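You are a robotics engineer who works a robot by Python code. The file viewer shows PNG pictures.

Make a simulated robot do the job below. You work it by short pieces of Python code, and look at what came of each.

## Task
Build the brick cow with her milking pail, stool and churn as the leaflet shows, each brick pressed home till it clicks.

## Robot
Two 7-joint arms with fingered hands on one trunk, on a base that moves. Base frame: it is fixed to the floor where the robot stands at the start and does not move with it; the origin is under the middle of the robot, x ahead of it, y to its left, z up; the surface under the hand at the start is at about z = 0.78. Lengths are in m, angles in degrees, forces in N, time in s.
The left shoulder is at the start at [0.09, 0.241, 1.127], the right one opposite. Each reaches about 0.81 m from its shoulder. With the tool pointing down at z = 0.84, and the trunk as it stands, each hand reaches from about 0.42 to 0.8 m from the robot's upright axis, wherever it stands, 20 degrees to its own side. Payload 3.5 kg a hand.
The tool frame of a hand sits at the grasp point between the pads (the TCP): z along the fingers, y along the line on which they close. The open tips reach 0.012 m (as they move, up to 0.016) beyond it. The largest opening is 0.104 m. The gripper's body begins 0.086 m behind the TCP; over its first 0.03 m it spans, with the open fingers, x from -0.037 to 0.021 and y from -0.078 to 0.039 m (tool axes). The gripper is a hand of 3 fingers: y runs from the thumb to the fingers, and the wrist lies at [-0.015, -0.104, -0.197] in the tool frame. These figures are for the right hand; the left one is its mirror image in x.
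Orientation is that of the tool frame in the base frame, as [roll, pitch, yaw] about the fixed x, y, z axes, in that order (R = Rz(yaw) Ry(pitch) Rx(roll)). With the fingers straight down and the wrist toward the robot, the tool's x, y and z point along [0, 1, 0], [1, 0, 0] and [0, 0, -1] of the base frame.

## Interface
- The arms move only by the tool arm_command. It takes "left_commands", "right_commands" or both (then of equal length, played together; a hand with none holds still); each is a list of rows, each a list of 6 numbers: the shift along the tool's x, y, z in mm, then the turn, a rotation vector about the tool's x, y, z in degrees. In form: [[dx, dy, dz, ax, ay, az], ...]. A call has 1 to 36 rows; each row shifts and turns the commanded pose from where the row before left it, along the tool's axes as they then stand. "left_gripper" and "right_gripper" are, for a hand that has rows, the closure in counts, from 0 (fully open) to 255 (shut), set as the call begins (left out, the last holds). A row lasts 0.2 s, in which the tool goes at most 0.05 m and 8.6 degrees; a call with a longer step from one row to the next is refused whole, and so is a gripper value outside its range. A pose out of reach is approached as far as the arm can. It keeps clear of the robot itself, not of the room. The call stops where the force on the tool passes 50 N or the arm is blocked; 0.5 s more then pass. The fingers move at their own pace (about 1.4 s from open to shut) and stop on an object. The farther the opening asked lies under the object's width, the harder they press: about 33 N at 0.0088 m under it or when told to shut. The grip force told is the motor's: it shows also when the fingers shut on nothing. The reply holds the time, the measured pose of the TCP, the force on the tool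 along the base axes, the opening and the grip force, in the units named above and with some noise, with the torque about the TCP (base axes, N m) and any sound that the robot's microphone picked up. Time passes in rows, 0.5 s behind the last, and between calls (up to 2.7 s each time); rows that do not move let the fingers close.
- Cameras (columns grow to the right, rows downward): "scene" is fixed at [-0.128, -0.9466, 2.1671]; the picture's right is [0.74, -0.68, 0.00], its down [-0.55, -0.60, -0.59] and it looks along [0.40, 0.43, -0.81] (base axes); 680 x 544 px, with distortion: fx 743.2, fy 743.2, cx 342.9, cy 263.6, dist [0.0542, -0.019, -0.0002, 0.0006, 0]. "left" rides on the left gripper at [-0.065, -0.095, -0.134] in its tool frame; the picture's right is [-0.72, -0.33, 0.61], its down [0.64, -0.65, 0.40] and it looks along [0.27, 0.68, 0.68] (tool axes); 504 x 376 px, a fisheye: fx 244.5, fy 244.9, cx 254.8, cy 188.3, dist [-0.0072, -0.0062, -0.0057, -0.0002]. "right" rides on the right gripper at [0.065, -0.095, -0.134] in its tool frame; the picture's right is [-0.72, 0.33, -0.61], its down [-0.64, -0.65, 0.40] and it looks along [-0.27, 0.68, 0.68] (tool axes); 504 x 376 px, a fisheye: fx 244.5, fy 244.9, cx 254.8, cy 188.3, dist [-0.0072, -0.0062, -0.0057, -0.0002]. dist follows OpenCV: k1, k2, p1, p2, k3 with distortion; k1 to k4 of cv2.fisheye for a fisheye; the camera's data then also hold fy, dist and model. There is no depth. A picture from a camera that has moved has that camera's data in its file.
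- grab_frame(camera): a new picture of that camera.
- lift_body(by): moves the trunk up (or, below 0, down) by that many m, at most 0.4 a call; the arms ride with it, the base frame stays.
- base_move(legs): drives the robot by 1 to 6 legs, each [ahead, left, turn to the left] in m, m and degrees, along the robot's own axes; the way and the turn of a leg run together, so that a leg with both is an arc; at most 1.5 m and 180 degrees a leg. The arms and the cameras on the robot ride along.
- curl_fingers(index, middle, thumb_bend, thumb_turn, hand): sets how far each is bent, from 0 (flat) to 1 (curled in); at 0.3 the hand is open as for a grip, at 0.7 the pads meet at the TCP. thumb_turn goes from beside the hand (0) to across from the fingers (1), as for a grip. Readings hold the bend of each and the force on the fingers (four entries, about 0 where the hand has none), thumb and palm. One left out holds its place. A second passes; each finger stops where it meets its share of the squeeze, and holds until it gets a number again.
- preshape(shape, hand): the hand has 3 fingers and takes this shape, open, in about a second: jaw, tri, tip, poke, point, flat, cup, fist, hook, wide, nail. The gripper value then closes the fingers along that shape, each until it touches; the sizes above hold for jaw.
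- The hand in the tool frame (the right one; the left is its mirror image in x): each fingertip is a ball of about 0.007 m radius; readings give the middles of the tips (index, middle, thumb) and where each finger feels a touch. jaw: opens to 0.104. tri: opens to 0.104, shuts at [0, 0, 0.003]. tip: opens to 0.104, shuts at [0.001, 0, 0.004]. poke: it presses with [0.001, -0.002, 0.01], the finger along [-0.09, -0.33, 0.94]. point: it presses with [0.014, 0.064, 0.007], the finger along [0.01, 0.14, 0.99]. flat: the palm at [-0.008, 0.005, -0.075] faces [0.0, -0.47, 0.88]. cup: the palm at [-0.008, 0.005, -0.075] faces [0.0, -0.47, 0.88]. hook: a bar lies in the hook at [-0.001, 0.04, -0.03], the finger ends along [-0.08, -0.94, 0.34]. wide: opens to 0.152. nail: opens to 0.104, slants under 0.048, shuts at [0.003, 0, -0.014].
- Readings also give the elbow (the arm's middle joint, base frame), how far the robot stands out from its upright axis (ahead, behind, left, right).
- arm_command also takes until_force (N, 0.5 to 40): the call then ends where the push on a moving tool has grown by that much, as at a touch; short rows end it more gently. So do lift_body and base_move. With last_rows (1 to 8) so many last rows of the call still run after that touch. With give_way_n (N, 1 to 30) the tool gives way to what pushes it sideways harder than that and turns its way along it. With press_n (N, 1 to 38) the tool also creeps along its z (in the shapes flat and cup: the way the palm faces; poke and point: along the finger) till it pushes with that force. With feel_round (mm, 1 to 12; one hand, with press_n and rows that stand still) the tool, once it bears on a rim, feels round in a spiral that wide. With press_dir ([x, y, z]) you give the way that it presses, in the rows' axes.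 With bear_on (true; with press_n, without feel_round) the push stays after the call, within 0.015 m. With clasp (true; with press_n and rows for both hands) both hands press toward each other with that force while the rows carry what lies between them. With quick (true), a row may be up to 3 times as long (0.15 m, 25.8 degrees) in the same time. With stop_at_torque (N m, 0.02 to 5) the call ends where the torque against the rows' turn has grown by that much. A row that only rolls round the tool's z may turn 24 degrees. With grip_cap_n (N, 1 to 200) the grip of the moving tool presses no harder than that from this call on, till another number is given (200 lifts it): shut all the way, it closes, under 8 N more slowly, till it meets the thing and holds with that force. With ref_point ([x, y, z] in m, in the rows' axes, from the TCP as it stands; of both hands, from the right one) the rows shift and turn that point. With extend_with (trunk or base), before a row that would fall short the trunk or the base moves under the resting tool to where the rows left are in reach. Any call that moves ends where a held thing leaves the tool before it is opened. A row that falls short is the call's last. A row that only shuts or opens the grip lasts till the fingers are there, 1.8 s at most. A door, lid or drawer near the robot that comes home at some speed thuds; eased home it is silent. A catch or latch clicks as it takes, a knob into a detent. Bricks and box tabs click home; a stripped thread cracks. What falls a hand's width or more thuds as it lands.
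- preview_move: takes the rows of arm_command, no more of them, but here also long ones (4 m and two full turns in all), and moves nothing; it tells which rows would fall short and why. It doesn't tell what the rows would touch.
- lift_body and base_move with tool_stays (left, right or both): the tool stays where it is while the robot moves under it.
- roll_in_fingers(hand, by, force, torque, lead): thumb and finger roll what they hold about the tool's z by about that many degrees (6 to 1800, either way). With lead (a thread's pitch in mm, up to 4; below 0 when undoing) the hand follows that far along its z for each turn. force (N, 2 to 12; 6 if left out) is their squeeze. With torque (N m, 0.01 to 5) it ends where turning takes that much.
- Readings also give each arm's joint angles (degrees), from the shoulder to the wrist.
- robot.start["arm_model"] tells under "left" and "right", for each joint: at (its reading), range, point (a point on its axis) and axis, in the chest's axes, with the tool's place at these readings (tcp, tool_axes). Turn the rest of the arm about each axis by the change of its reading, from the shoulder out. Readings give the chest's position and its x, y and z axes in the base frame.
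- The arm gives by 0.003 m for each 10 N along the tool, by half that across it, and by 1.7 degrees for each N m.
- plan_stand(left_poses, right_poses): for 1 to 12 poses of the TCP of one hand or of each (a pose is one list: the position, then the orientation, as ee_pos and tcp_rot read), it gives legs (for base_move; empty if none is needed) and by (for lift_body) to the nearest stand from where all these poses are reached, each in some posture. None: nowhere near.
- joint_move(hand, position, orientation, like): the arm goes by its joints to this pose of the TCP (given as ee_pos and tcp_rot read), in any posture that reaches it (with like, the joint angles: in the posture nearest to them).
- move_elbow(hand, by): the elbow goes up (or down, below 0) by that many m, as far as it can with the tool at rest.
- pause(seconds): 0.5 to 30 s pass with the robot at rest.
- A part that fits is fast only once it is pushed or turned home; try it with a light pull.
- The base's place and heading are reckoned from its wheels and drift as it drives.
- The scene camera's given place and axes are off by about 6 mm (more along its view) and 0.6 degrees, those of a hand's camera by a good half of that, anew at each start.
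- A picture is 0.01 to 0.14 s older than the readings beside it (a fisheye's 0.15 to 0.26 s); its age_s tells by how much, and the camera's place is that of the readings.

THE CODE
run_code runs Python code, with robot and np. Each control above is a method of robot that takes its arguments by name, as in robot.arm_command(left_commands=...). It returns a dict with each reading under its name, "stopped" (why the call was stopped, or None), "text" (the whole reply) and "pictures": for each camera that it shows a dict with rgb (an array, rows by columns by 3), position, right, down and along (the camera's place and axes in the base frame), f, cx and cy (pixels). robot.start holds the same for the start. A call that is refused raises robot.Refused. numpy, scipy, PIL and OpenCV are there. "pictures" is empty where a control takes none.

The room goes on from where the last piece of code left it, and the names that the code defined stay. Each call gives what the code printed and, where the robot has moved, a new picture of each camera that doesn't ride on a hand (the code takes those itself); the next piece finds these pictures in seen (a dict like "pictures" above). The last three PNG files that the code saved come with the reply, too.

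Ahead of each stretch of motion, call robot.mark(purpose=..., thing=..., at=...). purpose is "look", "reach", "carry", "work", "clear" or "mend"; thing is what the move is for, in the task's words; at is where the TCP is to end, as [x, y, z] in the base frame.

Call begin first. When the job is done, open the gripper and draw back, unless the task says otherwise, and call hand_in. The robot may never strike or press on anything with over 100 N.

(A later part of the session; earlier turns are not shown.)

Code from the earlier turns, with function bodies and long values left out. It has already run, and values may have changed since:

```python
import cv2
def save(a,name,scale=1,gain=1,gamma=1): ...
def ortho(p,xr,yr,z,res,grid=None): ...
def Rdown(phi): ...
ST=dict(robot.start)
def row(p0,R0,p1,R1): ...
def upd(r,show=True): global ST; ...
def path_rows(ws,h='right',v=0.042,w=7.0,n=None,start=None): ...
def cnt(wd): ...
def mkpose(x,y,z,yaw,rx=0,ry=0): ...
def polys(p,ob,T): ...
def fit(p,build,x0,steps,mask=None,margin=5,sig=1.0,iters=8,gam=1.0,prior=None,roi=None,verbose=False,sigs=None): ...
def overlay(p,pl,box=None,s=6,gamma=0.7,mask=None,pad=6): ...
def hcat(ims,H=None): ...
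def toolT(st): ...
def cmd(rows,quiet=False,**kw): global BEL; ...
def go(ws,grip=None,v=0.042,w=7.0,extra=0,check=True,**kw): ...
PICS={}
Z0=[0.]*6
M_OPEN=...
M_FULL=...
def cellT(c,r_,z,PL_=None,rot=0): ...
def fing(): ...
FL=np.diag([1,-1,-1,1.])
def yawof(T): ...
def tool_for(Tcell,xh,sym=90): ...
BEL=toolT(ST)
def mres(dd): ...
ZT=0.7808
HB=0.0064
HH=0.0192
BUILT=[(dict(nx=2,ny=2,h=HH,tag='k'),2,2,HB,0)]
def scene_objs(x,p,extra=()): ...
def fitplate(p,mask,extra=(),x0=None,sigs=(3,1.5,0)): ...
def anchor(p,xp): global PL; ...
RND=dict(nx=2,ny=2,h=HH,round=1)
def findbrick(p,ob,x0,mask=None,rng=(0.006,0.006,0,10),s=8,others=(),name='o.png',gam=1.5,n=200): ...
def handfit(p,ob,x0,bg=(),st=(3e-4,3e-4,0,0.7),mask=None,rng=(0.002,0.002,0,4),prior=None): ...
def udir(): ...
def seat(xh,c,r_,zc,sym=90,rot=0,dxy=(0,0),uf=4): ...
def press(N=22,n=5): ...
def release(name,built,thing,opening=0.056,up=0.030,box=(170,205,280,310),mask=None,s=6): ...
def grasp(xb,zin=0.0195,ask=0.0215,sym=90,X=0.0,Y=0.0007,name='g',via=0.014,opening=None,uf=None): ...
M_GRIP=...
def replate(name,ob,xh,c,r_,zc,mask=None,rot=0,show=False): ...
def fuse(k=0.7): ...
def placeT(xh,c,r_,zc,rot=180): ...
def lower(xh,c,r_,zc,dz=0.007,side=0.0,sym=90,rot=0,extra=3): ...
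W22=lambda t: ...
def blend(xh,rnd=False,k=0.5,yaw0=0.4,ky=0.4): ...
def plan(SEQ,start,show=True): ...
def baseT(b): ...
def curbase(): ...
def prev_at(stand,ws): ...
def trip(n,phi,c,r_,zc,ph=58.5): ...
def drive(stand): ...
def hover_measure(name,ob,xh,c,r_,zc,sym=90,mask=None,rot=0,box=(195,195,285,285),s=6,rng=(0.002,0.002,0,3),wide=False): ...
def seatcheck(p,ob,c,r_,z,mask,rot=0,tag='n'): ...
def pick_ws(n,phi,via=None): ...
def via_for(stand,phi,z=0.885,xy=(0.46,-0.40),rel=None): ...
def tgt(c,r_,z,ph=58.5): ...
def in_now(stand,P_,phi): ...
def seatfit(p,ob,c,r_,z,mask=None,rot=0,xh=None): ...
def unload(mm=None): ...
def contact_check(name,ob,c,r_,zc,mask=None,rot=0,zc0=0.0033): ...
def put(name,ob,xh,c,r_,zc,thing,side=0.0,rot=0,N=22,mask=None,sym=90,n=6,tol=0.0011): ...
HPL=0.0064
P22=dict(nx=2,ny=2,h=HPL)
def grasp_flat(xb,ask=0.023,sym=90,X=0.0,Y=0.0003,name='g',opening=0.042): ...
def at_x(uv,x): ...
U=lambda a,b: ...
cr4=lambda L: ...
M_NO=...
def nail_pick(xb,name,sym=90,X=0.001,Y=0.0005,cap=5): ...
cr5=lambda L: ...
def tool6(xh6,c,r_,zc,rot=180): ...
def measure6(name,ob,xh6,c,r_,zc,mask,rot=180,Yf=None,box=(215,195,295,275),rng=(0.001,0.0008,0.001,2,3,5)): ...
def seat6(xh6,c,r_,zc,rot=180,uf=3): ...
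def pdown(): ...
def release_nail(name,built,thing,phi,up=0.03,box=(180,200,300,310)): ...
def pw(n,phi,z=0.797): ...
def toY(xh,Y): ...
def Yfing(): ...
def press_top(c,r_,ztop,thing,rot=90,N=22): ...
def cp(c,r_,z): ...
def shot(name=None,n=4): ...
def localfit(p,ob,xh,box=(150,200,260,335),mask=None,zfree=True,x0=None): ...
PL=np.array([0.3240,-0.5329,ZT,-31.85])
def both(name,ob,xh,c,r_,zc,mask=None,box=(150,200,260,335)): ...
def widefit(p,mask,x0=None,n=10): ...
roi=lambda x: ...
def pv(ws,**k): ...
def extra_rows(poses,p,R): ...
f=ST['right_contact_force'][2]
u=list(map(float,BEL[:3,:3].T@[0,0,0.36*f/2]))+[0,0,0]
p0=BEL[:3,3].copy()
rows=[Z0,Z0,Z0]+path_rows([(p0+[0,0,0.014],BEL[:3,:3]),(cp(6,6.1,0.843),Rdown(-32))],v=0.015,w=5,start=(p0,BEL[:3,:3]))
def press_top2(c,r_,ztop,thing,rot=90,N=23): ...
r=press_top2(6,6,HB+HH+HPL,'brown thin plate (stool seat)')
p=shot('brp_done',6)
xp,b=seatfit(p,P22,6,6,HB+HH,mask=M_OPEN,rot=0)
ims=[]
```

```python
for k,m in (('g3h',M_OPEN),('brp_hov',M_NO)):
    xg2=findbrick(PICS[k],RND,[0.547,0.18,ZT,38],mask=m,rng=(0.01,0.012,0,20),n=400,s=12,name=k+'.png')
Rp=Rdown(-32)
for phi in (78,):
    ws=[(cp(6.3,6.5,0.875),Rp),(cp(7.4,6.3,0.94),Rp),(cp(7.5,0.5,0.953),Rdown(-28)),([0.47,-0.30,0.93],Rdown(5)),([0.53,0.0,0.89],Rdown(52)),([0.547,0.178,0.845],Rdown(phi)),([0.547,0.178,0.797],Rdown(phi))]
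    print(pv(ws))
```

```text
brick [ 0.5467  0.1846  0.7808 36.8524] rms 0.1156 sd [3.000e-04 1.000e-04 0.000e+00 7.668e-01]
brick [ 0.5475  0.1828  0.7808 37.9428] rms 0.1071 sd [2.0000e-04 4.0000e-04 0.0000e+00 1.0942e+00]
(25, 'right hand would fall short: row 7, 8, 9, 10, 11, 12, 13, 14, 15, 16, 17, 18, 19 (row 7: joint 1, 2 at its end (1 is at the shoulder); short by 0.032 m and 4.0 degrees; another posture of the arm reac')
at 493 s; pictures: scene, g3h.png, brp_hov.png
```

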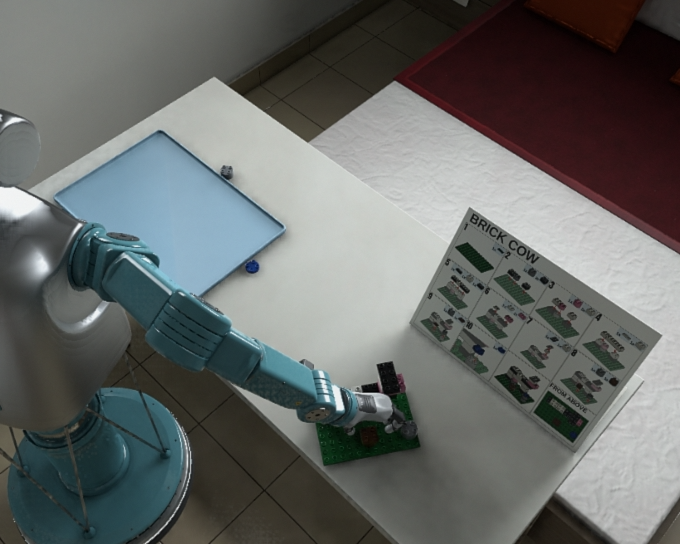

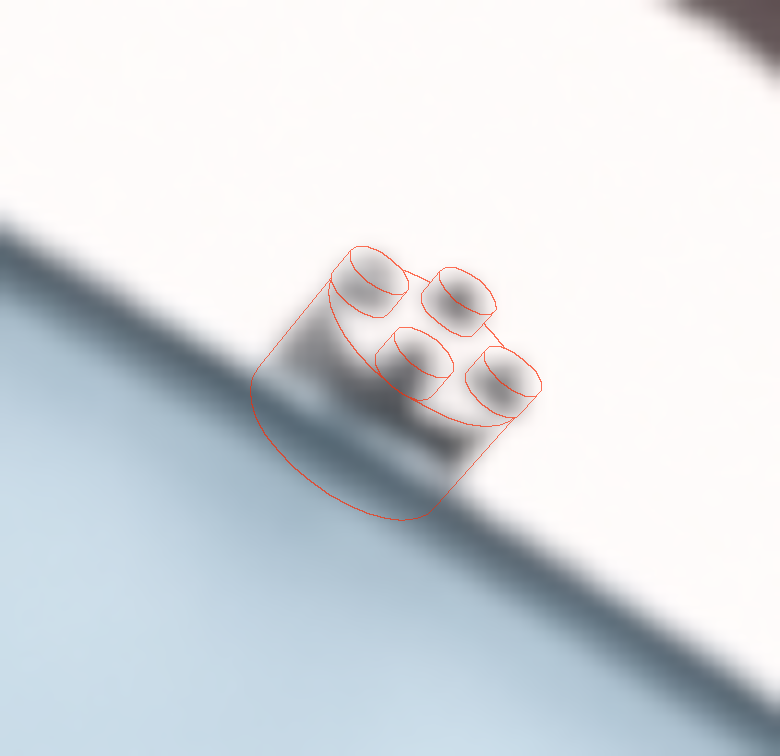

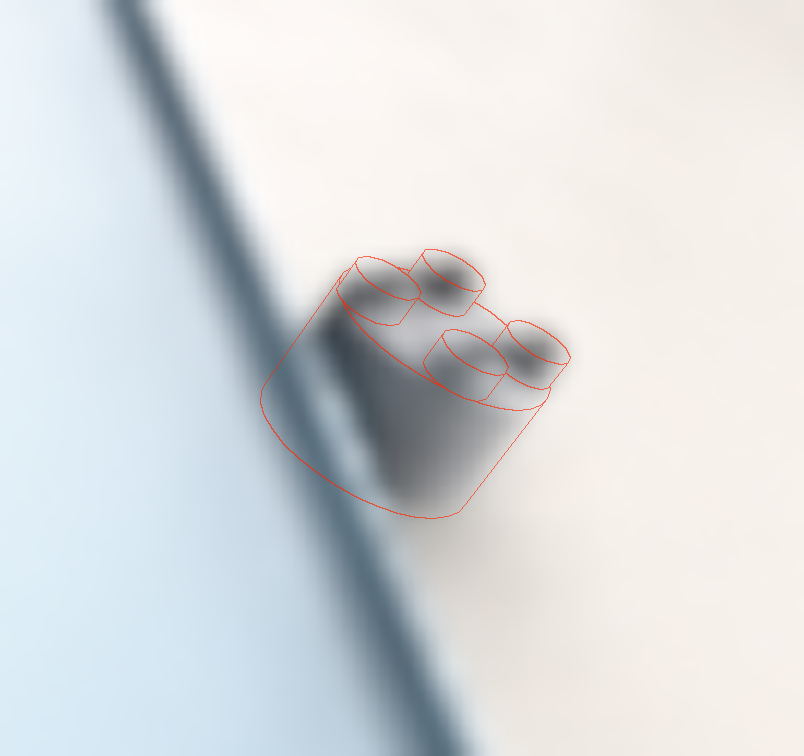

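```python
print(ST['right_joint angles'],ST['right_elbow'])
end=[([0.53,0.0,0.89],Rdown(52)),([0.547,0.184,0.845],Rdown(78)),([0.547,0.184,0.797],Rdown(78))]
V_={'a':[(cp(6.6,6.5,0.875),Rp),(cp(8.5,6.5,0.945),Rp),(cp(10,0.5,0.955),Rdown(-28)),([0.50,-0.30,0.93],Rdown(5))],
'b':[(cp(6.6,6.5,0.875),Rdown(-20)),(cp(7.4,6.3,0.94),Rdown(-5)),(cp(7.5,0.5,0.953),Rdown(10)),([0.47,-0.30,0.93],Rdown(30))],
'c':[(cp(6.3,6.5,0.875),Rp),(cp(7.4,6.3,0.94),Rp),(cp(7.5,0.5,0.953),Rdown(-32)),(cp(7,-7,0.94),Rdown(-24)),([0.475,-0.15,0.87],Rdown(25))],
'd':[(cp(5.6,6.2,0.875),Rp),(cp(4.9,5.5,0.916),Rp),(cp(4.3,1,0.924),Rp),(cp(5,-7,0.92),Rdown(-24)),([0.47,-0.15,0.895],Rdown(15))],
'e':[(cp(6.6,6.5,0.875),Rdown(-40)),(cp(7.4,6.3,0.94),Rdown(-50)),(cp(7.5,0.5,0.953),Rdown(-50)),([0.47,-0.30,0.93],Rdown(-10))],
'f':[(cp(8,7.5,0.875),Rdown(-20)),(cp(11,7,0.93),Rdown(0)),(cp(11,1,0.953),Rdown(15)),([0.50,-0.30,0.93],Rdown(30))],
}
for k,v in V_.items():
    for sp in (dict(),dict(v=0.03,w=5.5)): print(k,sp,pv(v+end,**sp))
```

```text
[55.7, 137.3, -114.6, 104.4, 125.3, 3.9, 1.0] [0.0836, -0.4047, 1.2663]
a {} (26, 'right hand would fall short: row 25, 26 (row 25: joint 1, 2 at its end (1 is at the shoulder); short by 0.027 m and 0.0 degrees; another posture of the arm reaches the last pose; with extend_with the ')
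a {'v': 0.03, 'w': 5.5} (35, 'right hand would fall short: row 33, 34, 35 (row 33: joint 1, 2 at its end (1 is at the shoulder); short by 0.006 m and 0.0 degrees; another posture of the arm reaches the last pose; with extend_with ')
b {} (27, 'right hand would fall short: row 26, 27 (row 26: joint 1, 2 at its end (1 is at the shoulder); short by 0.024 m and 0.0 degrees; another posture of the arm reaches the last pose; with extend_with the ')
b {'v': 0.03, 'w': 5.5} (36, 'right hand would fall short: row 34, 35, 36 (row 34: joint 1, 2 at its end (1 is at the shoulder); short by 0.005 m and 0.0 degrees; another posture of the arm reaches the last pose; with extend_with ')
c {} (27, 'right hand would fall short: row 7, 8, 9, 10, 11, 12, 13, 14, 15, 16, 17, 18, 19, 21 (row 7: joint 1, 2 at its end (1 is at the shoulder); short by 0.04 m and 2.0 degrees; another posture of the arm r')
c {'v': 0.03, 'w': 5.5} (36, 'right hand would fall short: row 9, 10, 11, 12, 13, 14, 15, 16, 17, 18, 19, 20, 21, 22, 23 (row 9: joint 1, 2 at its end (1 is at the shoulder); short by 0.026 m and 1.0 degrees; another posture of th')
d {} (26, 'right hand would fall short: row 6, 7, 8, 9, 10, 11, 12, 13 (row 6: joint 2 at its end (1 is at the shoulder); short by 0.037 m and 2.0 degrees; another posture of the arm reaches the last pose; with ')
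d {'v': 0.03, 'w': 5.5} (34, 'right hand would fall short: row 7, 8, 9, 10, 11, 12, 13, 14, 15 (row 7: joint 2 at its end (1 is at the shoulder); short by 0.008 m and 0.0 degrees; another posture of the arm reaches the last pose; ')
e {} (28, 'right hand would fall short: row 6, 7, 8, 9, 10, 11, 12, 13, 14, 15, 16, 17, 18, 19 (row 6: joint 2 at its end (1 is at the shoulder); short by 0.027 m and 0.0 degrees; another posture of the arm reac')
e {'v': 0.03, 'w': 5.5} (37, 'right hand would fall short: row 8, 9, 10, 11, 12, 13, 14, 15, 16, 17, 18, 19, 20, 21, 22, 23, 24 (row 8: joint 1, 2 at its end (1 is at the shoulder); short by 0.024 m and 0.0 degrees; another postur')
f {} (28, 'every row is in reach')
f {'v': 0.03, 'w': 5.5} (38, 'every row is in reach')
at 493 s; pictures: scene
```

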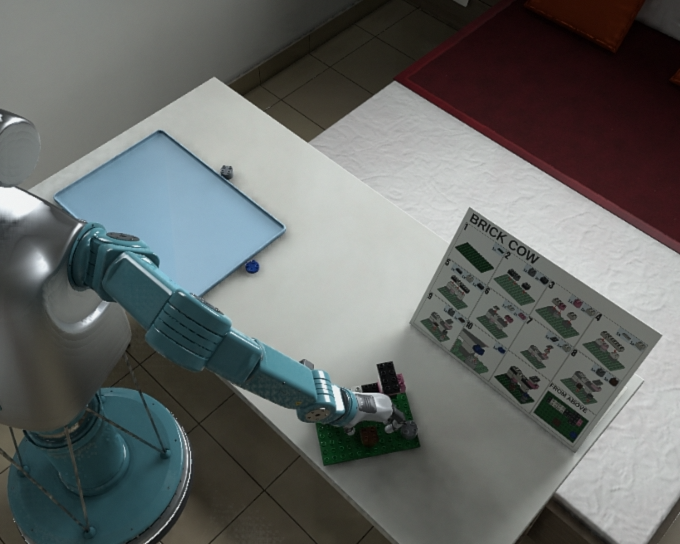

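```python
ws=[(cp(8,7.5,0.877),Rdown(-20)),(cp(10.8,7,0.938),Rdown(0)),(cp(10.8,1,0.958),Rdown(15)),([0.475,-0.30,0.93],Rdown(30)),([0.53,0.0,0.89],Rdown(54)),([0.547,0.184,0.843],Rdown(80))]
t=pv(ws+[([0.547,0.184,0.795],Rdown(80))]); print(t)
assert t[1].startswith('every')
robot.mark(purpose='reach',thing='grey round brick (churn top)',at=[0.547,0.184,0.80])
go(ws,extra=3); fuse(); print(ST['right_joint angles'],ST['right_elbow'])
p=shot('g2h',6); save(p['rgb'],'a.png')
xb=findbrick(p,RND,[0.547,0.184,ZT,37],rng=(0.008,0.008,0,10),n=400)
save(ortho(p,(0.49,0.61),(0.12,0.26),ZT+0.012,0.0002,grid=0.01),'b.png')
```

```text
(28, 'every row is in reach')
t 499.1 stop None p [0.5448, 0.1844, 0.8473] [179.6, 0.1, 170.4] p-bel [-2.2, 0.4, 4.3] F [0.7, -0.5, 0.7] T [0.01, 0.03, 0.0] w 0.0546 0.1 {'right_mean force': [0.04, 0.06, -0.28]}
[73.9, 35.6, -60.7, 76.8, 77.6, -60.8, -19.6] [0.3932, -0.1587, 1.024]
brick [ 0.5477  0.1823  0.7808 36.8668] rms 0.0617 sd [1.000e-04 1.000e-04 0.000e+00 2.975e-01]
at 499 s; pictures: scene, a.png, o.png, b.png
```

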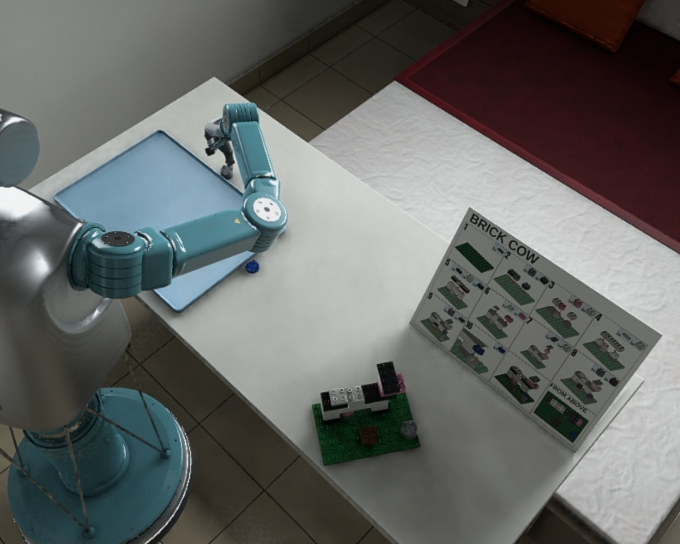

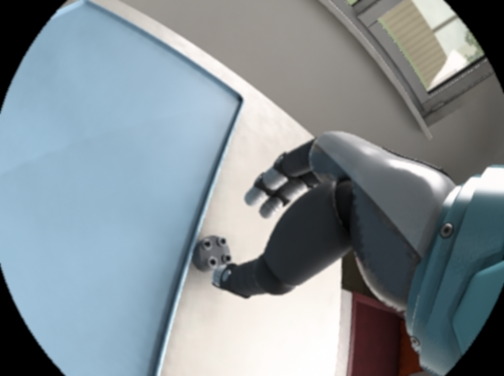

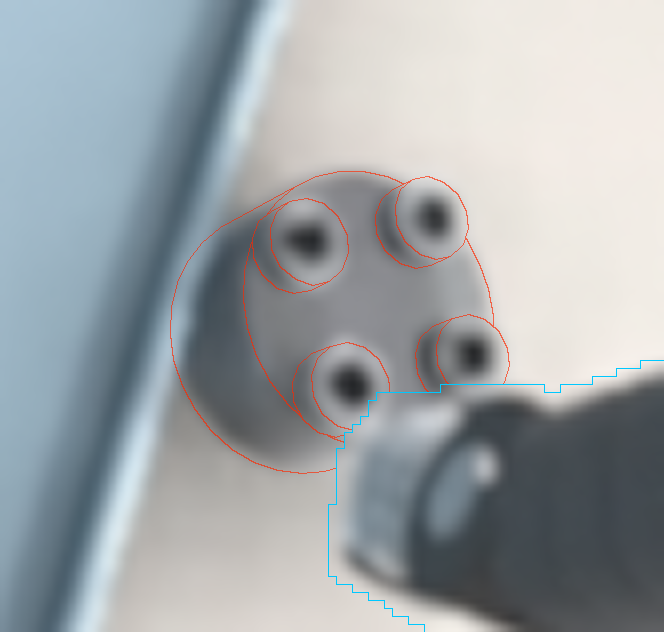

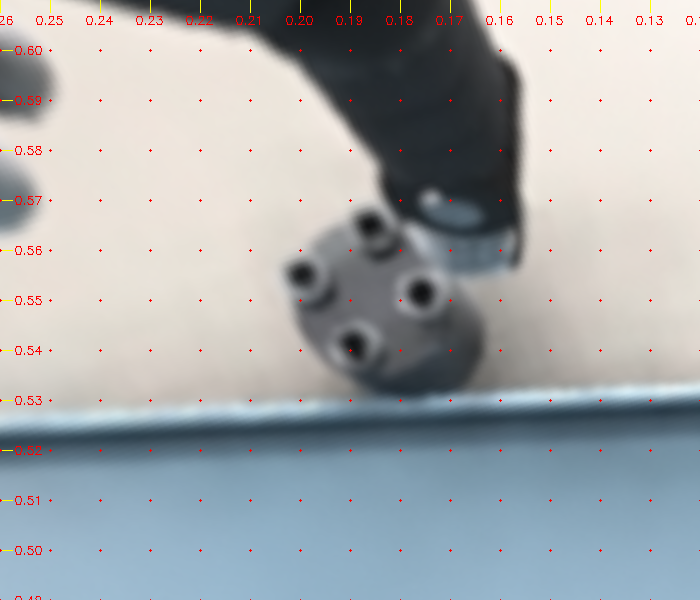

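```python
xin=[-0.0012,0.0,-0.0194,44.9]
Tt=tool_for(mkpose(*xb),xin,90); print(Tt[:3,3],yawof(Tt@FL)-90)
go([(Tt[:3,3]+[0,0,0.024],Tt[:3,:3]),(Tt[:3,3]+[0,0,0.009],Tt[:3,:3])],v=0.016,extra=2,grip=cnt(0.046)); fuse(); fing()
p=shot('g2l',6)
b=lambda x:[(RND,mkpose(*x))]
M_46=M_OPEN&M_GRIP
xb=findbrick(p,RND,xb,mask=M_46,rng=(0.003,0.003,0,4),n=100)
x,inf=fit(p,b,xb,[3e-4,3e-4,6e-4,0.8],mask=M_46,gam=1.5,sig=0.9,sigs=[0],margin=3,roi=b); print(x.round(4),inf['rms'],inf['sd'])
```

```text
[0.54655962 0.18242284 0.8002    ] 81.96681829540546
t 500.4 stop None p [0.5451, 0.1833, 0.8117] [-179.8, -0.4, 171.5] p-bel [-1.5, 0.9, 2.5] F [0.0, 0.2, -0.8] T [0.02, 0.0, 0.0] w 0.0458 0.1 {'right_mean force': [0.21, 0.26, -0.53]}
tips [[5.5, 30.2, 3.6], [-11.1, 30.4, 3.8], [0.2, -30.8, 2.9]] ff [0.0, 0.0, 0.0, 0.0, 0.0, 0.0] bend [0.53, 0.52, 0.52, 1.0]
brick [ 0.5467  0.1825  0.7808 37.4925] rms 0.0675 sd [1.000e-04 1.000e-04 0.000e+00 4.316e-01]
[ 0.5473  0.1833  0.7796 37.315 ] 0.06805712344987232 [1.85520104e-04 2.15608394e-04 3.48780324e-04 3.90647894e-01]
at 500 s; pictures: scene, o.png
```

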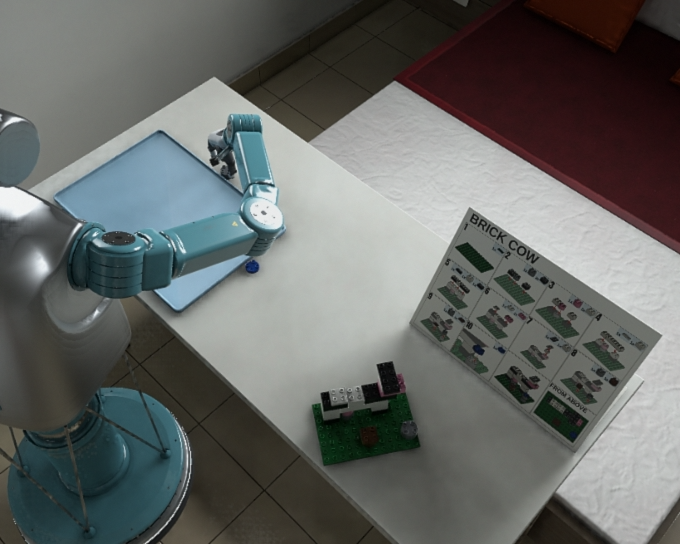

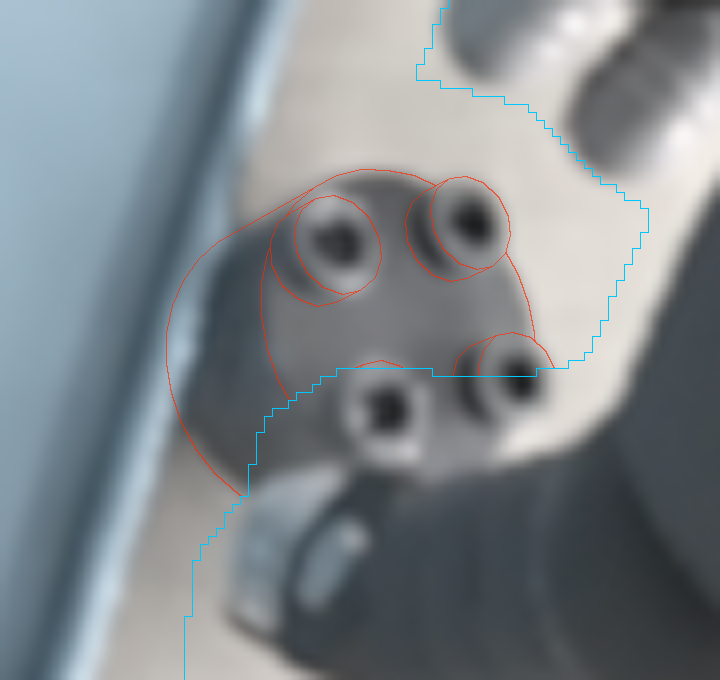

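```python
BEL[2,3]+=0.0006; xb=np.array([0.5470,0.1829,ZT,37.3])
Tt=tool_for(mkpose(*xb),xin,90)
r=go([(Tt[:3,3]+[0,0,0.004],Tt[:3,:3]),(Tt[:3,3],Tt[:3,:3])],v=0.016,until_force=3)
assert not r['stopped']
r=cmd([Z0],right_gripper=cnt(0.020)); fing()
p=shot('g2g',6)
xh,inf=handfit(p,RND,[-0.0015,-0.001,-0.0194,44.9],rng=(0.002,0.002,0,5))
save(overlay(p,inf['pl'],box=(195,195,285,285),s=7,mask=M_GRIP),'o.png'); print(ST['right_touch'])
```

```text
t 501.4 stop None p [0.5455, 0.1831, 0.8] [-180.0, 0.3, 172.9] p-bel [-0.3, 0.0, -0.2] F [0.5, -0.1, 1.2] T [0.0, -0.01, 0.01] w 0.0458 0.0 {}
t 502.7 stop None p [0.5456, 0.183, 0.8001] [-180.0, 0.3, 172.8] p-bel [0.1, -0.1, 0.1] F [0.2, 0.0, 0.6] T [0.0, -0.01, 0.0] w 0.0219 20.4 {'right_mean force': [-0.05, 0.01, -0.22], 'right_touch': [[0.0073, 0.0127, 0.0035], [-0.0097, 0.0142, 0.0033], [-0.0008, -0.0149, 0.0021]]}
tips [[9.8, 17.3, 4.9], [-10.4, 19.2, 3.7], [-1.2, -19.0, 1.7]] ff [14.2, 9.0, 0.0, 0.0, 27.8, 0.0] bend [0.63, 0.61, 0.59, 1.0]
hand [ -2.55  -2.65 -19.4 ] [47.61] rms 0.0661
[[0.0073, 0.0127, 0.0035], [-0.0097, 0.0142, 0.0033], [-0.0008, -0.0149, 0.0021]]
at 503 s; pictures: scene, o.png
```

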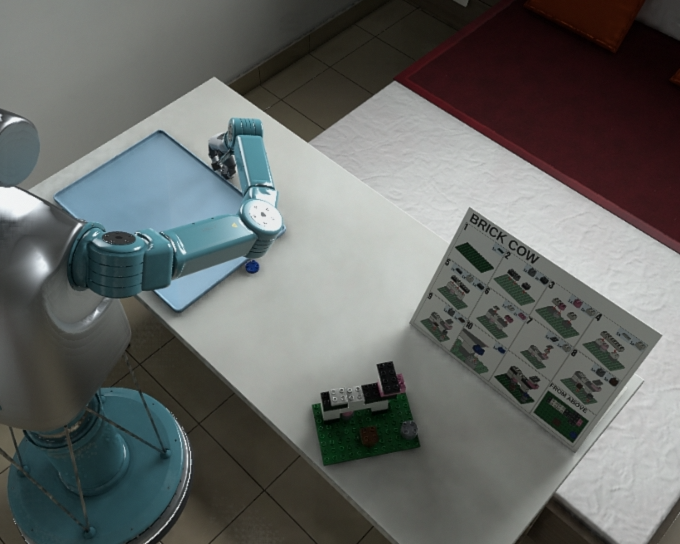

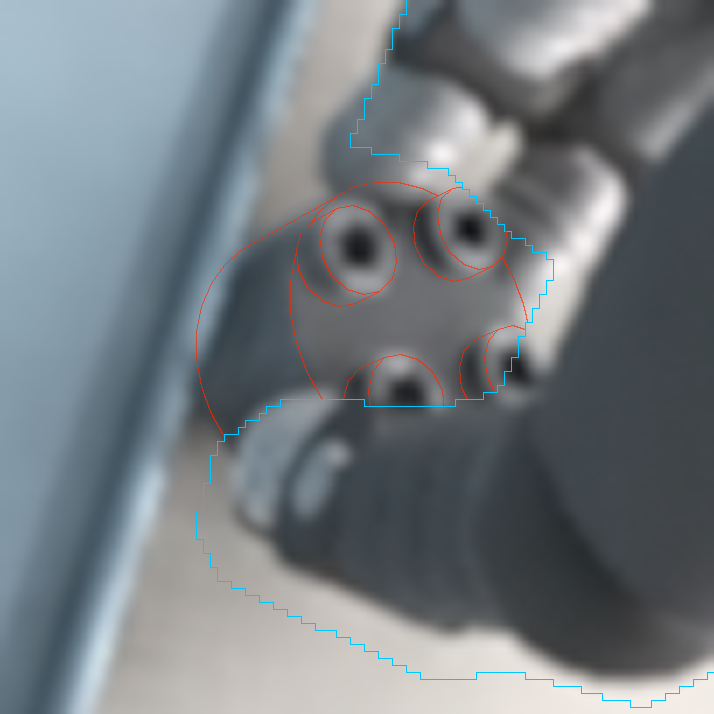

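```python
xh=toY(xh,-0.0016); print(xh)
Tt=placeT(xh,11,6,HB+HH,rot=180); Pt,Rp=Tt[:3,3],Tt[:3,:3]; print(Pt,yawof(Tt@FL)-90)
side=-Rp[:,0]
p0=BEL[:3,3].copy()
ws=[(p0+[0.003,0,0.03],BEL[:3,:3]),([0.53,0.0,0.90],Rdown(56)),([0.475,-0.30,0.945],Rdown(30)),(cp(11,1,0.966),Rdown(14)),(cp(11.3,6.2,0.955),Rp),(Pt+0.008*side+[0,0,0.07],Rp),(Pt+0.002*side+[0,0,0.020],Rp)]
t=pv(ws+[(Pt-[0,0,0.012],Rp)]); print(t); assert t[1].startswith('every')
robot.mark(purpose='carry',thing='grey round brick (churn top)',at=[float(v) for v in Pt])
go(ws,extra=3); fuse(); fing(); print(ST['right_joint angles'],ST['right_touch'])
xh2=hover_measure('g2o',RND,xh,11,6,HB+HH,wide=True,rng=(0.0015,0.0015,0,5))
```

```text
[-2.03860171e-03 -1.60000000e-03 -1.79484655e-02  4.76094327e+01]
[ 0.37461952 -0.60127848  0.82434847] 10.402591213902966
(26, 'every row is in reach')
t 508.5 stop None p [0.3721, -0.6031, 0.8457] [-179.7, 0.1, 100.5] p-bel [-2.9, 0.1, 1.4] F [-0.5, -0.9, 0.6] T [0.01, 0.01, 0.0] w 0.0242 15.5 {'right_mean force': [-0.23, 0.04, -0.15], 'right_touch': [[0.0048, 0.014, 0.0036], [-0.0087, 0.0149, 0.0044], [-0.0008, -0.0153, 0.0035]]}
tips [[7.3, 18.3, 4.1], [-11.1, 19.1, 4.2], [1.2, -20.3, 2.9]] ff [9.8, 5.7, 0.1, 0.1, 14.1, 0.0] bend [0.62, 0.61, 0.6, 1.0]
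[105.6, 129.0, -107.5, 59.7, 128.6, -56.3, -65.2] [[0.0048, 0.014, 0.0036], [-0.0087, 0.0149, 0.0044], [-0.0008, -0.0153, 0.0035]]
plate [  0.3268  -0.5335   0.7813 -31.8481] 0.0983
hand [ -2.67  -1.2  -17.95] [44.95] rms 0.0311
rel [-1.38 -4.   20.41] -2.71
at 509 s; pictures: scene, o.png
```

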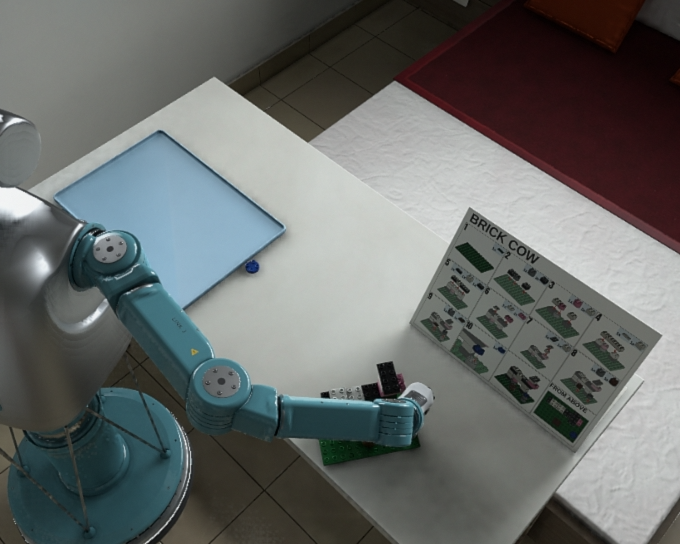

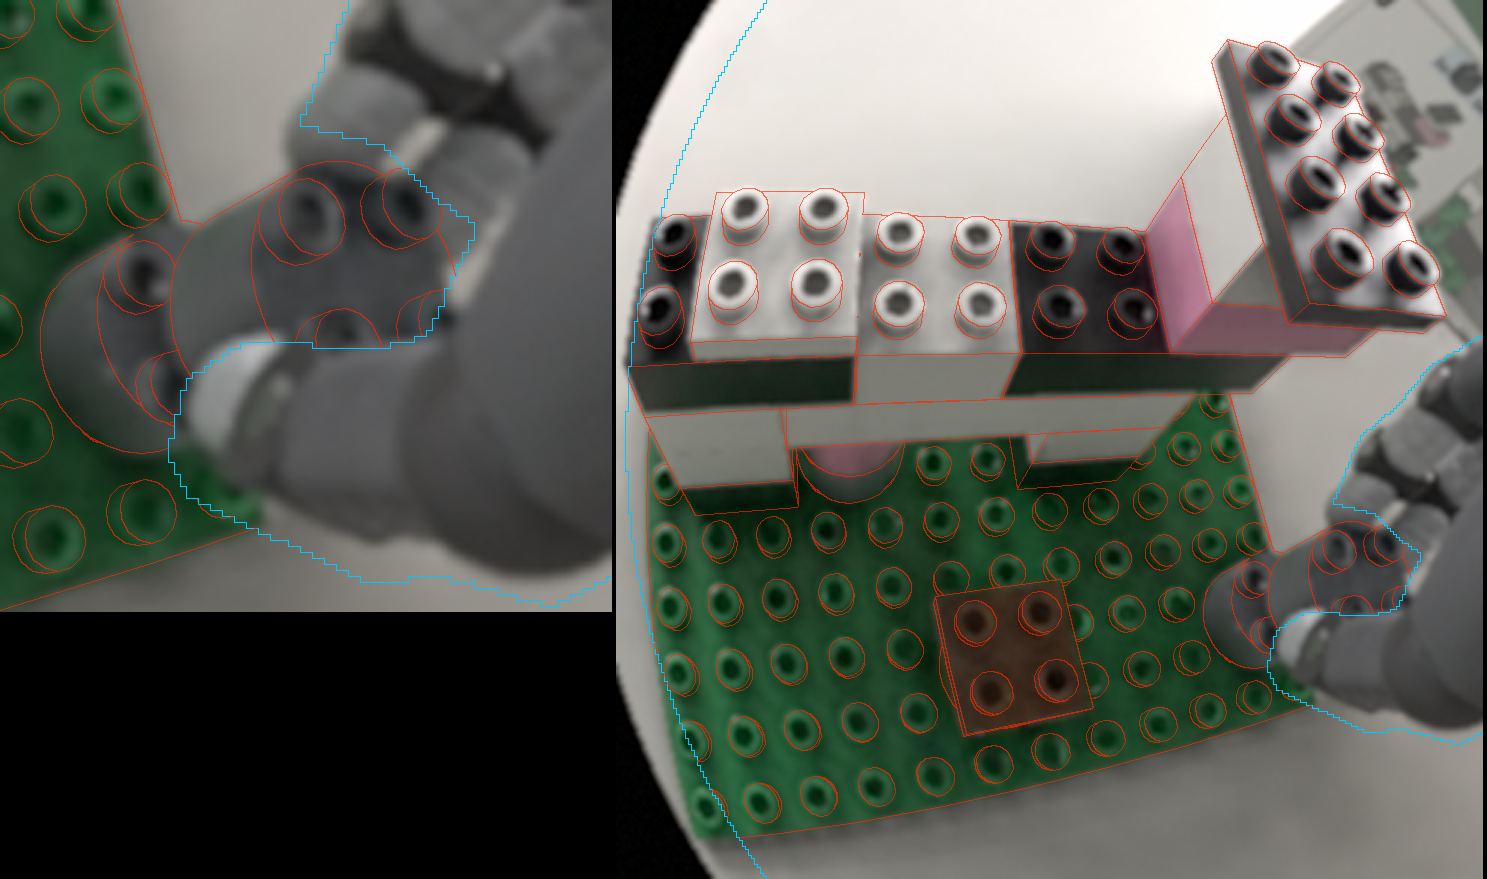

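```python
xh=toY(xh2,-0.0010); print(xh)
lower(xh,11,6,HB+HH,dz=0.0068); fuse(); fing(); print(ST['right_contact_force'],ST['right_touch'])
p,xg,xl,x=both('g2l2',RND,xh,11,6,HB+HH,box=(130,170,260,335))
```

```text
[-2.57082901e-03 -1.00000000e-03 -1.76769653e-02  4.49455819e+01]
tips [[7.3, 18.3, 4.1], [-11.1, 19.1, 4.2], [1.2, -20.3, 2.9]] ff [9.8, 6.0, 0.0, 0.1, 14.5, 0.0] bend [0.62, 0.61, 0.6, 1.0]
[-0.2, 1.4, -0.5] [[0.004, 0.014, 0.0049], [-0.0086, 0.0153, 0.0045], [0.0008, -0.0154, 0.0026]]
hand [ -2.67  -0.82 -17.68] [45.53] rms 0.0227
glob [  0.3256  -0.5334   0.7811 -32.1322] [0.97 0.99 6.08] 0.26
loc [  0.3253  -0.5334   0.7811 -32.3248] [1.29 1.4  6.08] 0.45
at 510 s; pictures: scene, o.png
```

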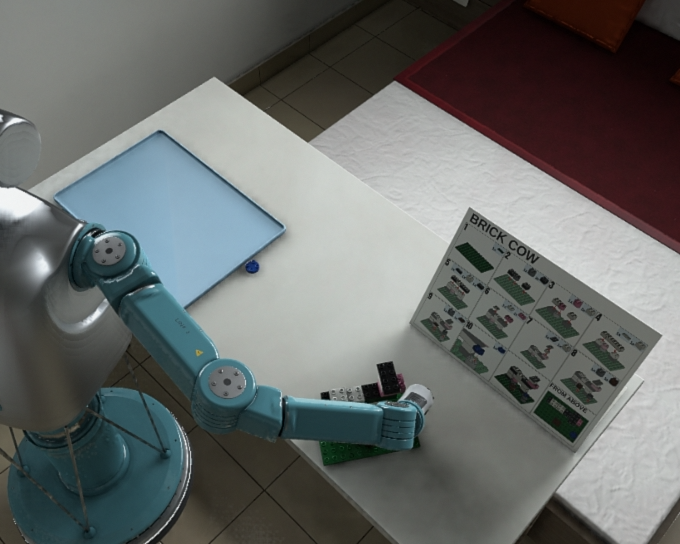

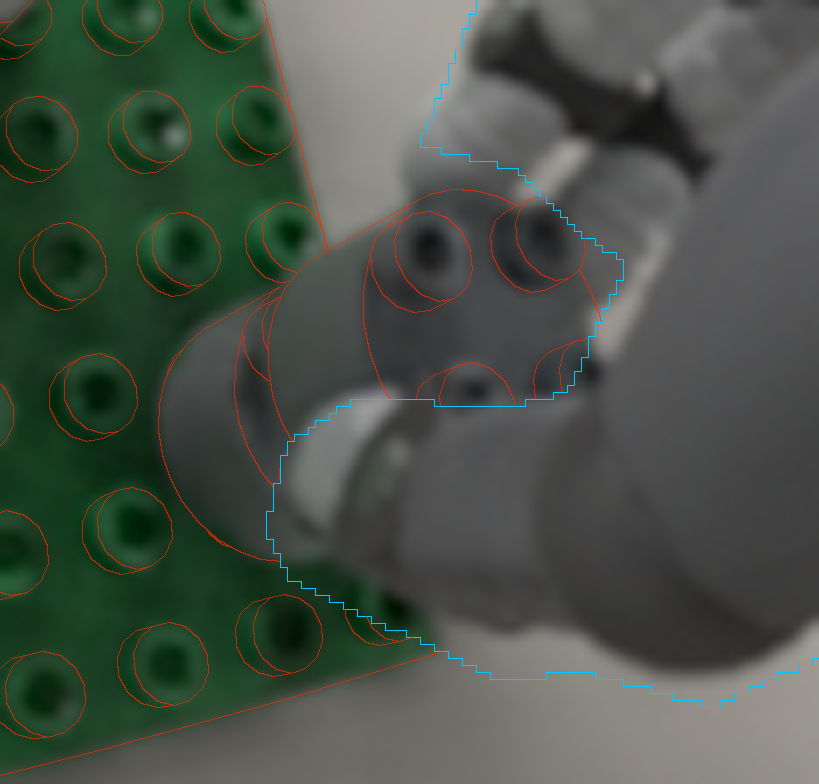

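```python
anchor(p,0.5*xl+0.5*xg); xh=x.copy(); xh[3]=45.3
seat(xh,11,6,HB+HH); fing()
p,xg,xl,x=both('g2c',RND,xh,11,6,HB+HH,box=(130,170,260,335))
```

```text
seat: stopped in row 6 ( h0 6.1 reading dz -2.4 F [0.3, -0.3, 0.6] heard None
tips [[7.3, 18.3, 4.1], [-11.1, 19.1, 4.2], [-0.3, -20.4, 3.5]] ff [9.2, 7.3, 0.1, 0.1, 14.7, 0.0] bend [0.62, 0.61, 0.6, 1.0]
hand [ -2.67  -0.52 -17.68] [48.11] rms 0.0203
glob [  0.3256  -0.532    0.7808 -32.013 ] [-0.2  -0.35  3.77] 2.73
loc [  0.3254  -0.532    0.7808 -32.2193] [0.13 0.1  3.77] 2.93
at 512 s; pictures: scene, o.png
```

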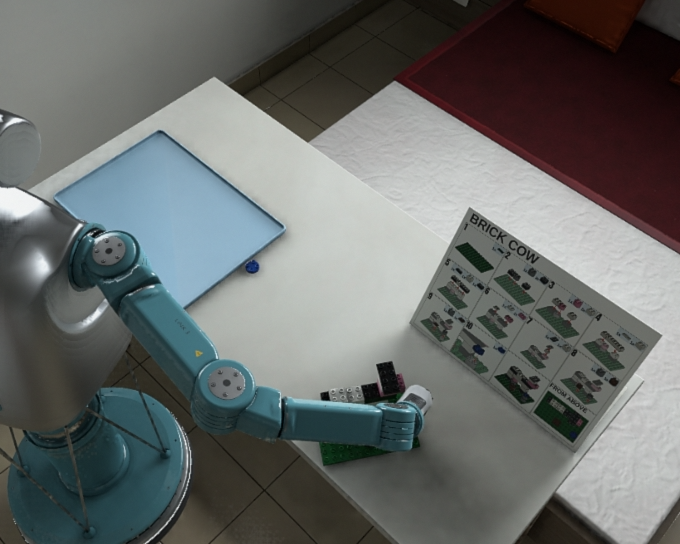

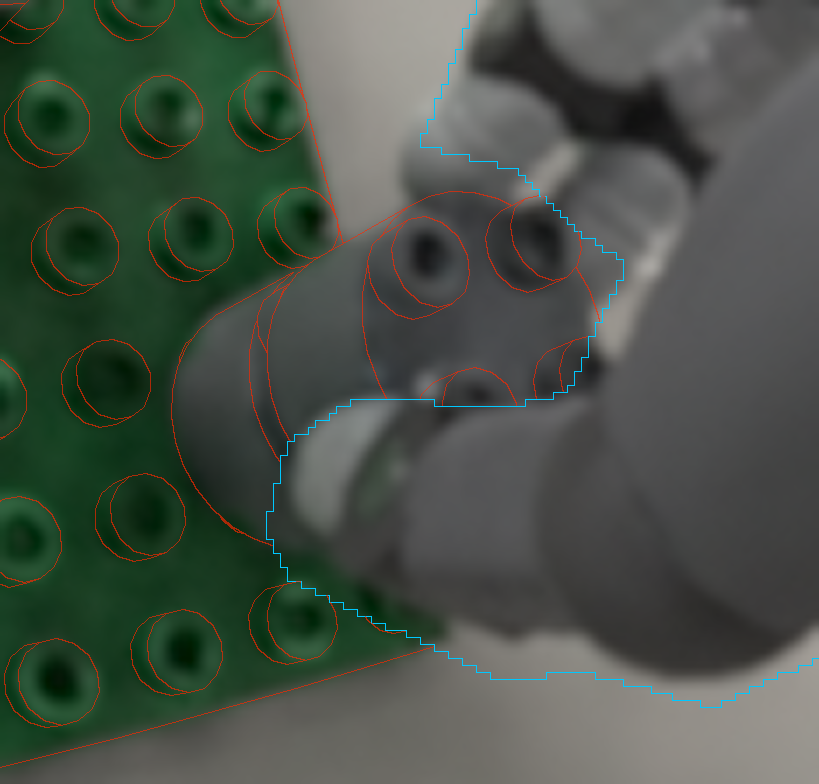

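```python
anchor(p,0.5*xl+0.5*xg)
robot.mark(purpose='work',thing='grey round brick (churn top)',at=[float(v) for v in BEL[:3,3]-[0,0,0.004]])
r=cmd([[0,0,0,0,0,1.7]]+[Z0]*5,press_n=22); fing(); print(r.get('heard'))
```

```text
t 513.3 stop None p [0.3755, -0.5987, 0.8229] [179.5, 0.3, 101.0] p-bel [0.5, 0.6, -5.0] F [-3.2, 1.5, 20.7] T [-0.02, 0.01, 0.02] w 0.0256 19.6 {'right_mean force': [-1.74, 1.24, 16.55], 'right_touch': [[0.0039, 0.0128, 0.0038], [-0.0103, 0.0138, 0.0024], [-0.0013, -0.0166, 0.0026]], 'heard': 'click'}
tips [[5.7, 17.0, 3.1], [-10.9, 17.8, 3.3], [-1.2, -21.1, 3.1]] ff [14.3, 8.2, 0.1, 0.0, 22.3, 0.1] bend [0.64, 0.62, 0.59, 1.0]
click
at 513 s; pictures: scene
```

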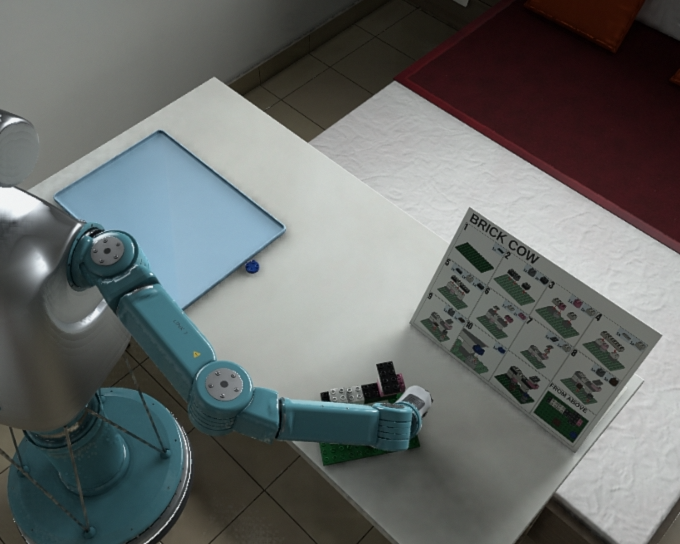

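```python
release('g2_done',({**RND,'tag':'g'},11,6,HB+HH,0),'grey round brick (churn top)',up=0.022,box=(160,190,290,320),s=6)
print(BEL[:3,3],PL,ST['right_joint angles'])
```

```text
t 516.8 stop None p [0.3743, -0.5991, 0.8457] [179.9, 0.0, 101.0] p-bel [-2.0, 0.2, -0.8] F [-0.2, -0.8, -0.3] T [0.0, 0.0, -0.03] w 0.0542 0.0 {}
plate [  0.3258  -0.5328   0.7832 -32.2458] 0.0974
off [-0.38 -0.19  0.  ] -1.3
off [ 0.    0.   -0.39] 0.0
[ 0.3743     -0.5991      0.84332144] [  0.32583131  -0.53277028   0.7808     -32.24575509] [106.5, 129.4, -107.1, 60.5, 127.5, -56.5, -64.9]
at 517 s; pictures: scene, o.png
```

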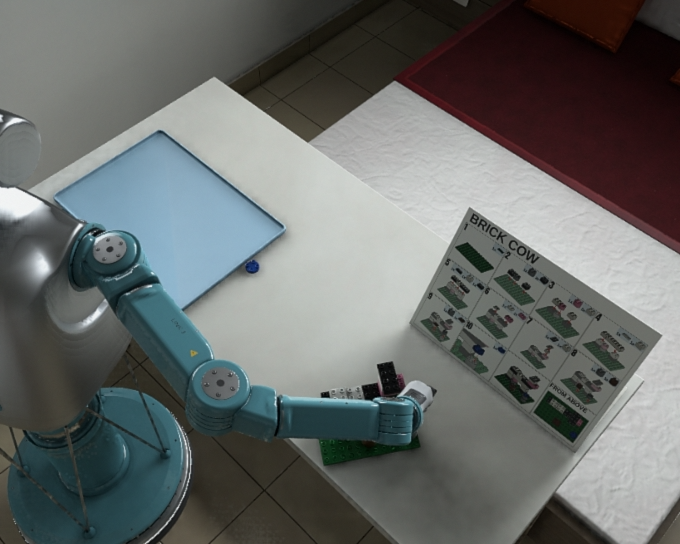

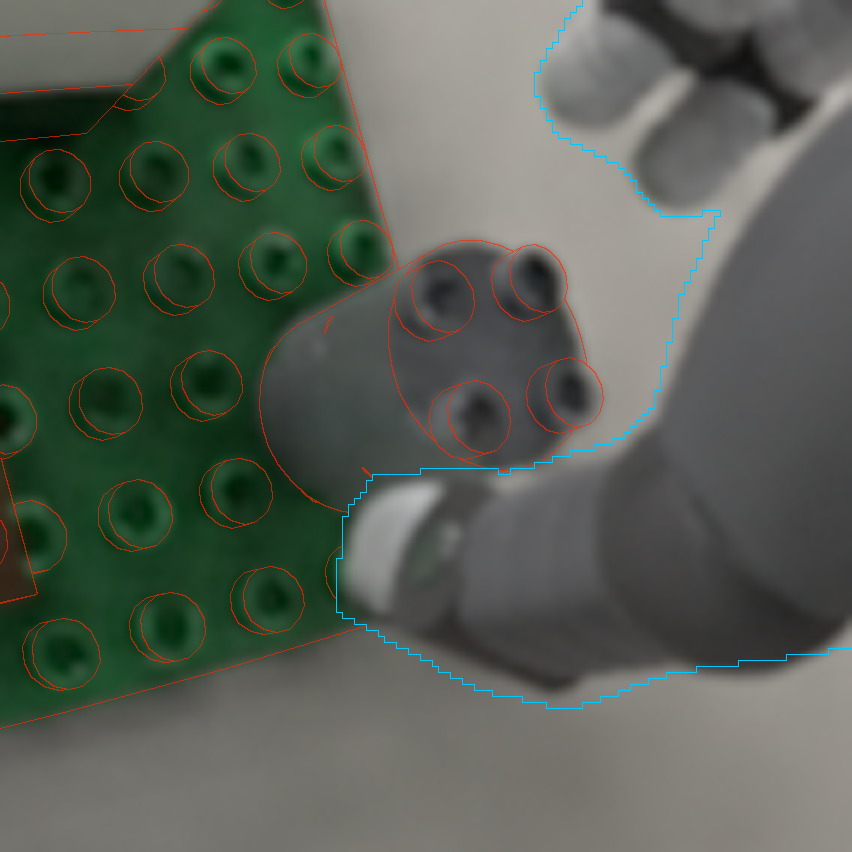

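```python
Rp=BEL[:3,:3].copy(); side=-Rp[:,0]; p0=BEL[:3,3].copy()
out=[(p0+0.007*side+[0,0,0.045],Rp),(cp(11.3,6.2,0.948),Rp),(cp(11,1,0.958),Rdown(10)),([0.455,-0.30,0.925],Rdown(8)),([0.411,-0.082,0.855],Rdown(6))]
print(pv(out+[([0.411,-0.082,0.77],Rdown(6))]))
rows=path_rows(out,start=(BEL[:3,3],BEL[:3,:3])); n0=len(rows)
P_,R_=out[-1]
for q,Rq in [([0.411,-0.082,0.772],Rdown(6)),([0.415,-0.10,0.86],Rdown(6)),([0.455,-0.30,0.93],Rdown(-4)),(cp(11,1,0.95),Rdown(-16)),(cp(11.2,6.6,0.94),Rdown(-20)),(cp(11,6,0.81),Rdown(-20))]:
    rows.append(row(np.array(P_),R_,np.array(q),Rq)); P_,R_=q,Rq
print(n0,robot.preview_move(right_commands=rows)['text'][:400])
```

```text
(20, 'right hand would fall short: row 15, 16, 17 (row 15: joint 4 at its end (1 is at the shoulder); short by 0.021 m and 0.0 degrees; another posture of the arm reaches the last pose; with extend_with the')
18 right hand would fall short: row 16, 17, 18, 19, 20, 21 (row 16: joint 4 at its end (1 is at the shoulder); short by 0.04 m and 0.0 degrees; another posture of the arm reaches the last pose; with extend_with the robot looks for a place from which the rows are in reach)
right fingertips at the last pose, as now bent (base frame): [[0.411, -0.61, 0.808], [0.405, -0.626, 0.808], [0.342, -0.591, 0.809
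at 517 s; pictures: scene
```

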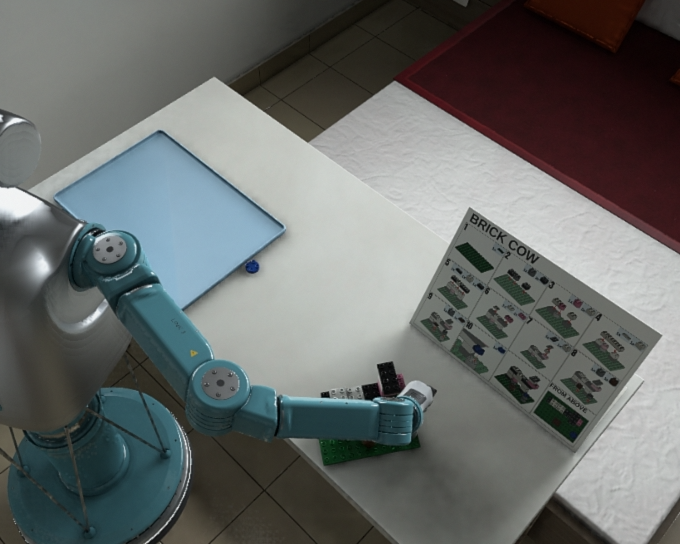

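```python
def pvl(ws0,tail,**k):
    rows=path_rows(ws0,start=(BEL[:3,3],BEL[:3,:3]),**k); n0=len(rows); P_,R_=ws0[-1]
    for q,Rq in tail:
        rows.append(row(np.array(P_),R_,np.array(q),Rq)); P_,R_=q,Rq
    return n0,robot.preview_move(right_commands=rows)['text'].split('\n')[0][:260]
for phi in (6,10):
  for zh in (0.80,0.81,0.82):
    out=[(p0+0.007*side+[0,0,0.045],Rp),(cp(11.3,6.2,0.948),Rp),(cp(11,1,0.958),Rdown(10)),([0.47,-0.32,0.92],Rdown(9)),([0.47,-0.135,0.848],Rdown(phi))]
    tail=[([0.435,-0.10,0.82],Rdown(phi)),([0.411,-0.082,zh],Rdown(phi)),([0.411,-0.082,0.77],Rdown(phi)),([0.411,-0.082,0.797],Rdown(phi)),([0.47,-0.135,0.85],Rdown(phi)),([0.47,-0.32,0.93],Rdown(-4)),(cp(11,1,0.95),Rdown(-16)),(cp(11.2,6.6,0.94),Rdown(-20)),(cp(11,6,0.81),Rdown(-20))]
    print(phi,zh,pvl(out,tail))
```

```text
6 0.8 (17, 'every row is in reach')
6 0.81 (17, 'right hand would fall short: row 19 (row 19: joint 4 at its end (1 is at the shoulder); short by 0.006 m and 0.0 degrees; another posture of the arm reaches the last pose; with extend_with the robot looks for a place from which the rows are in reach)')
6 0.82 (17, 'right hand would fall short: row 19 (row 19: joint 4 at its end (1 is at the shoulder); short by 0.012 m and 0.0 degrees; another posture of the arm reaches the last pose; with extend_with the robot looks for a place from which the rows are in reach)')
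10 0.8 (17, 'every row is in reach')
10 0.81 (17, 'every row is in reach')
10 0.82 (17, 'right hand would fall short: row 19 (row 19: joint 4 at its end (1 is at the shoulder); short by 0.011 m and 0.0 degrees; another posture of the arm reaches the last pose; with extend_with the robot looks for a place from which the rows are in reach)')
at 517 s; pictures: scene
```

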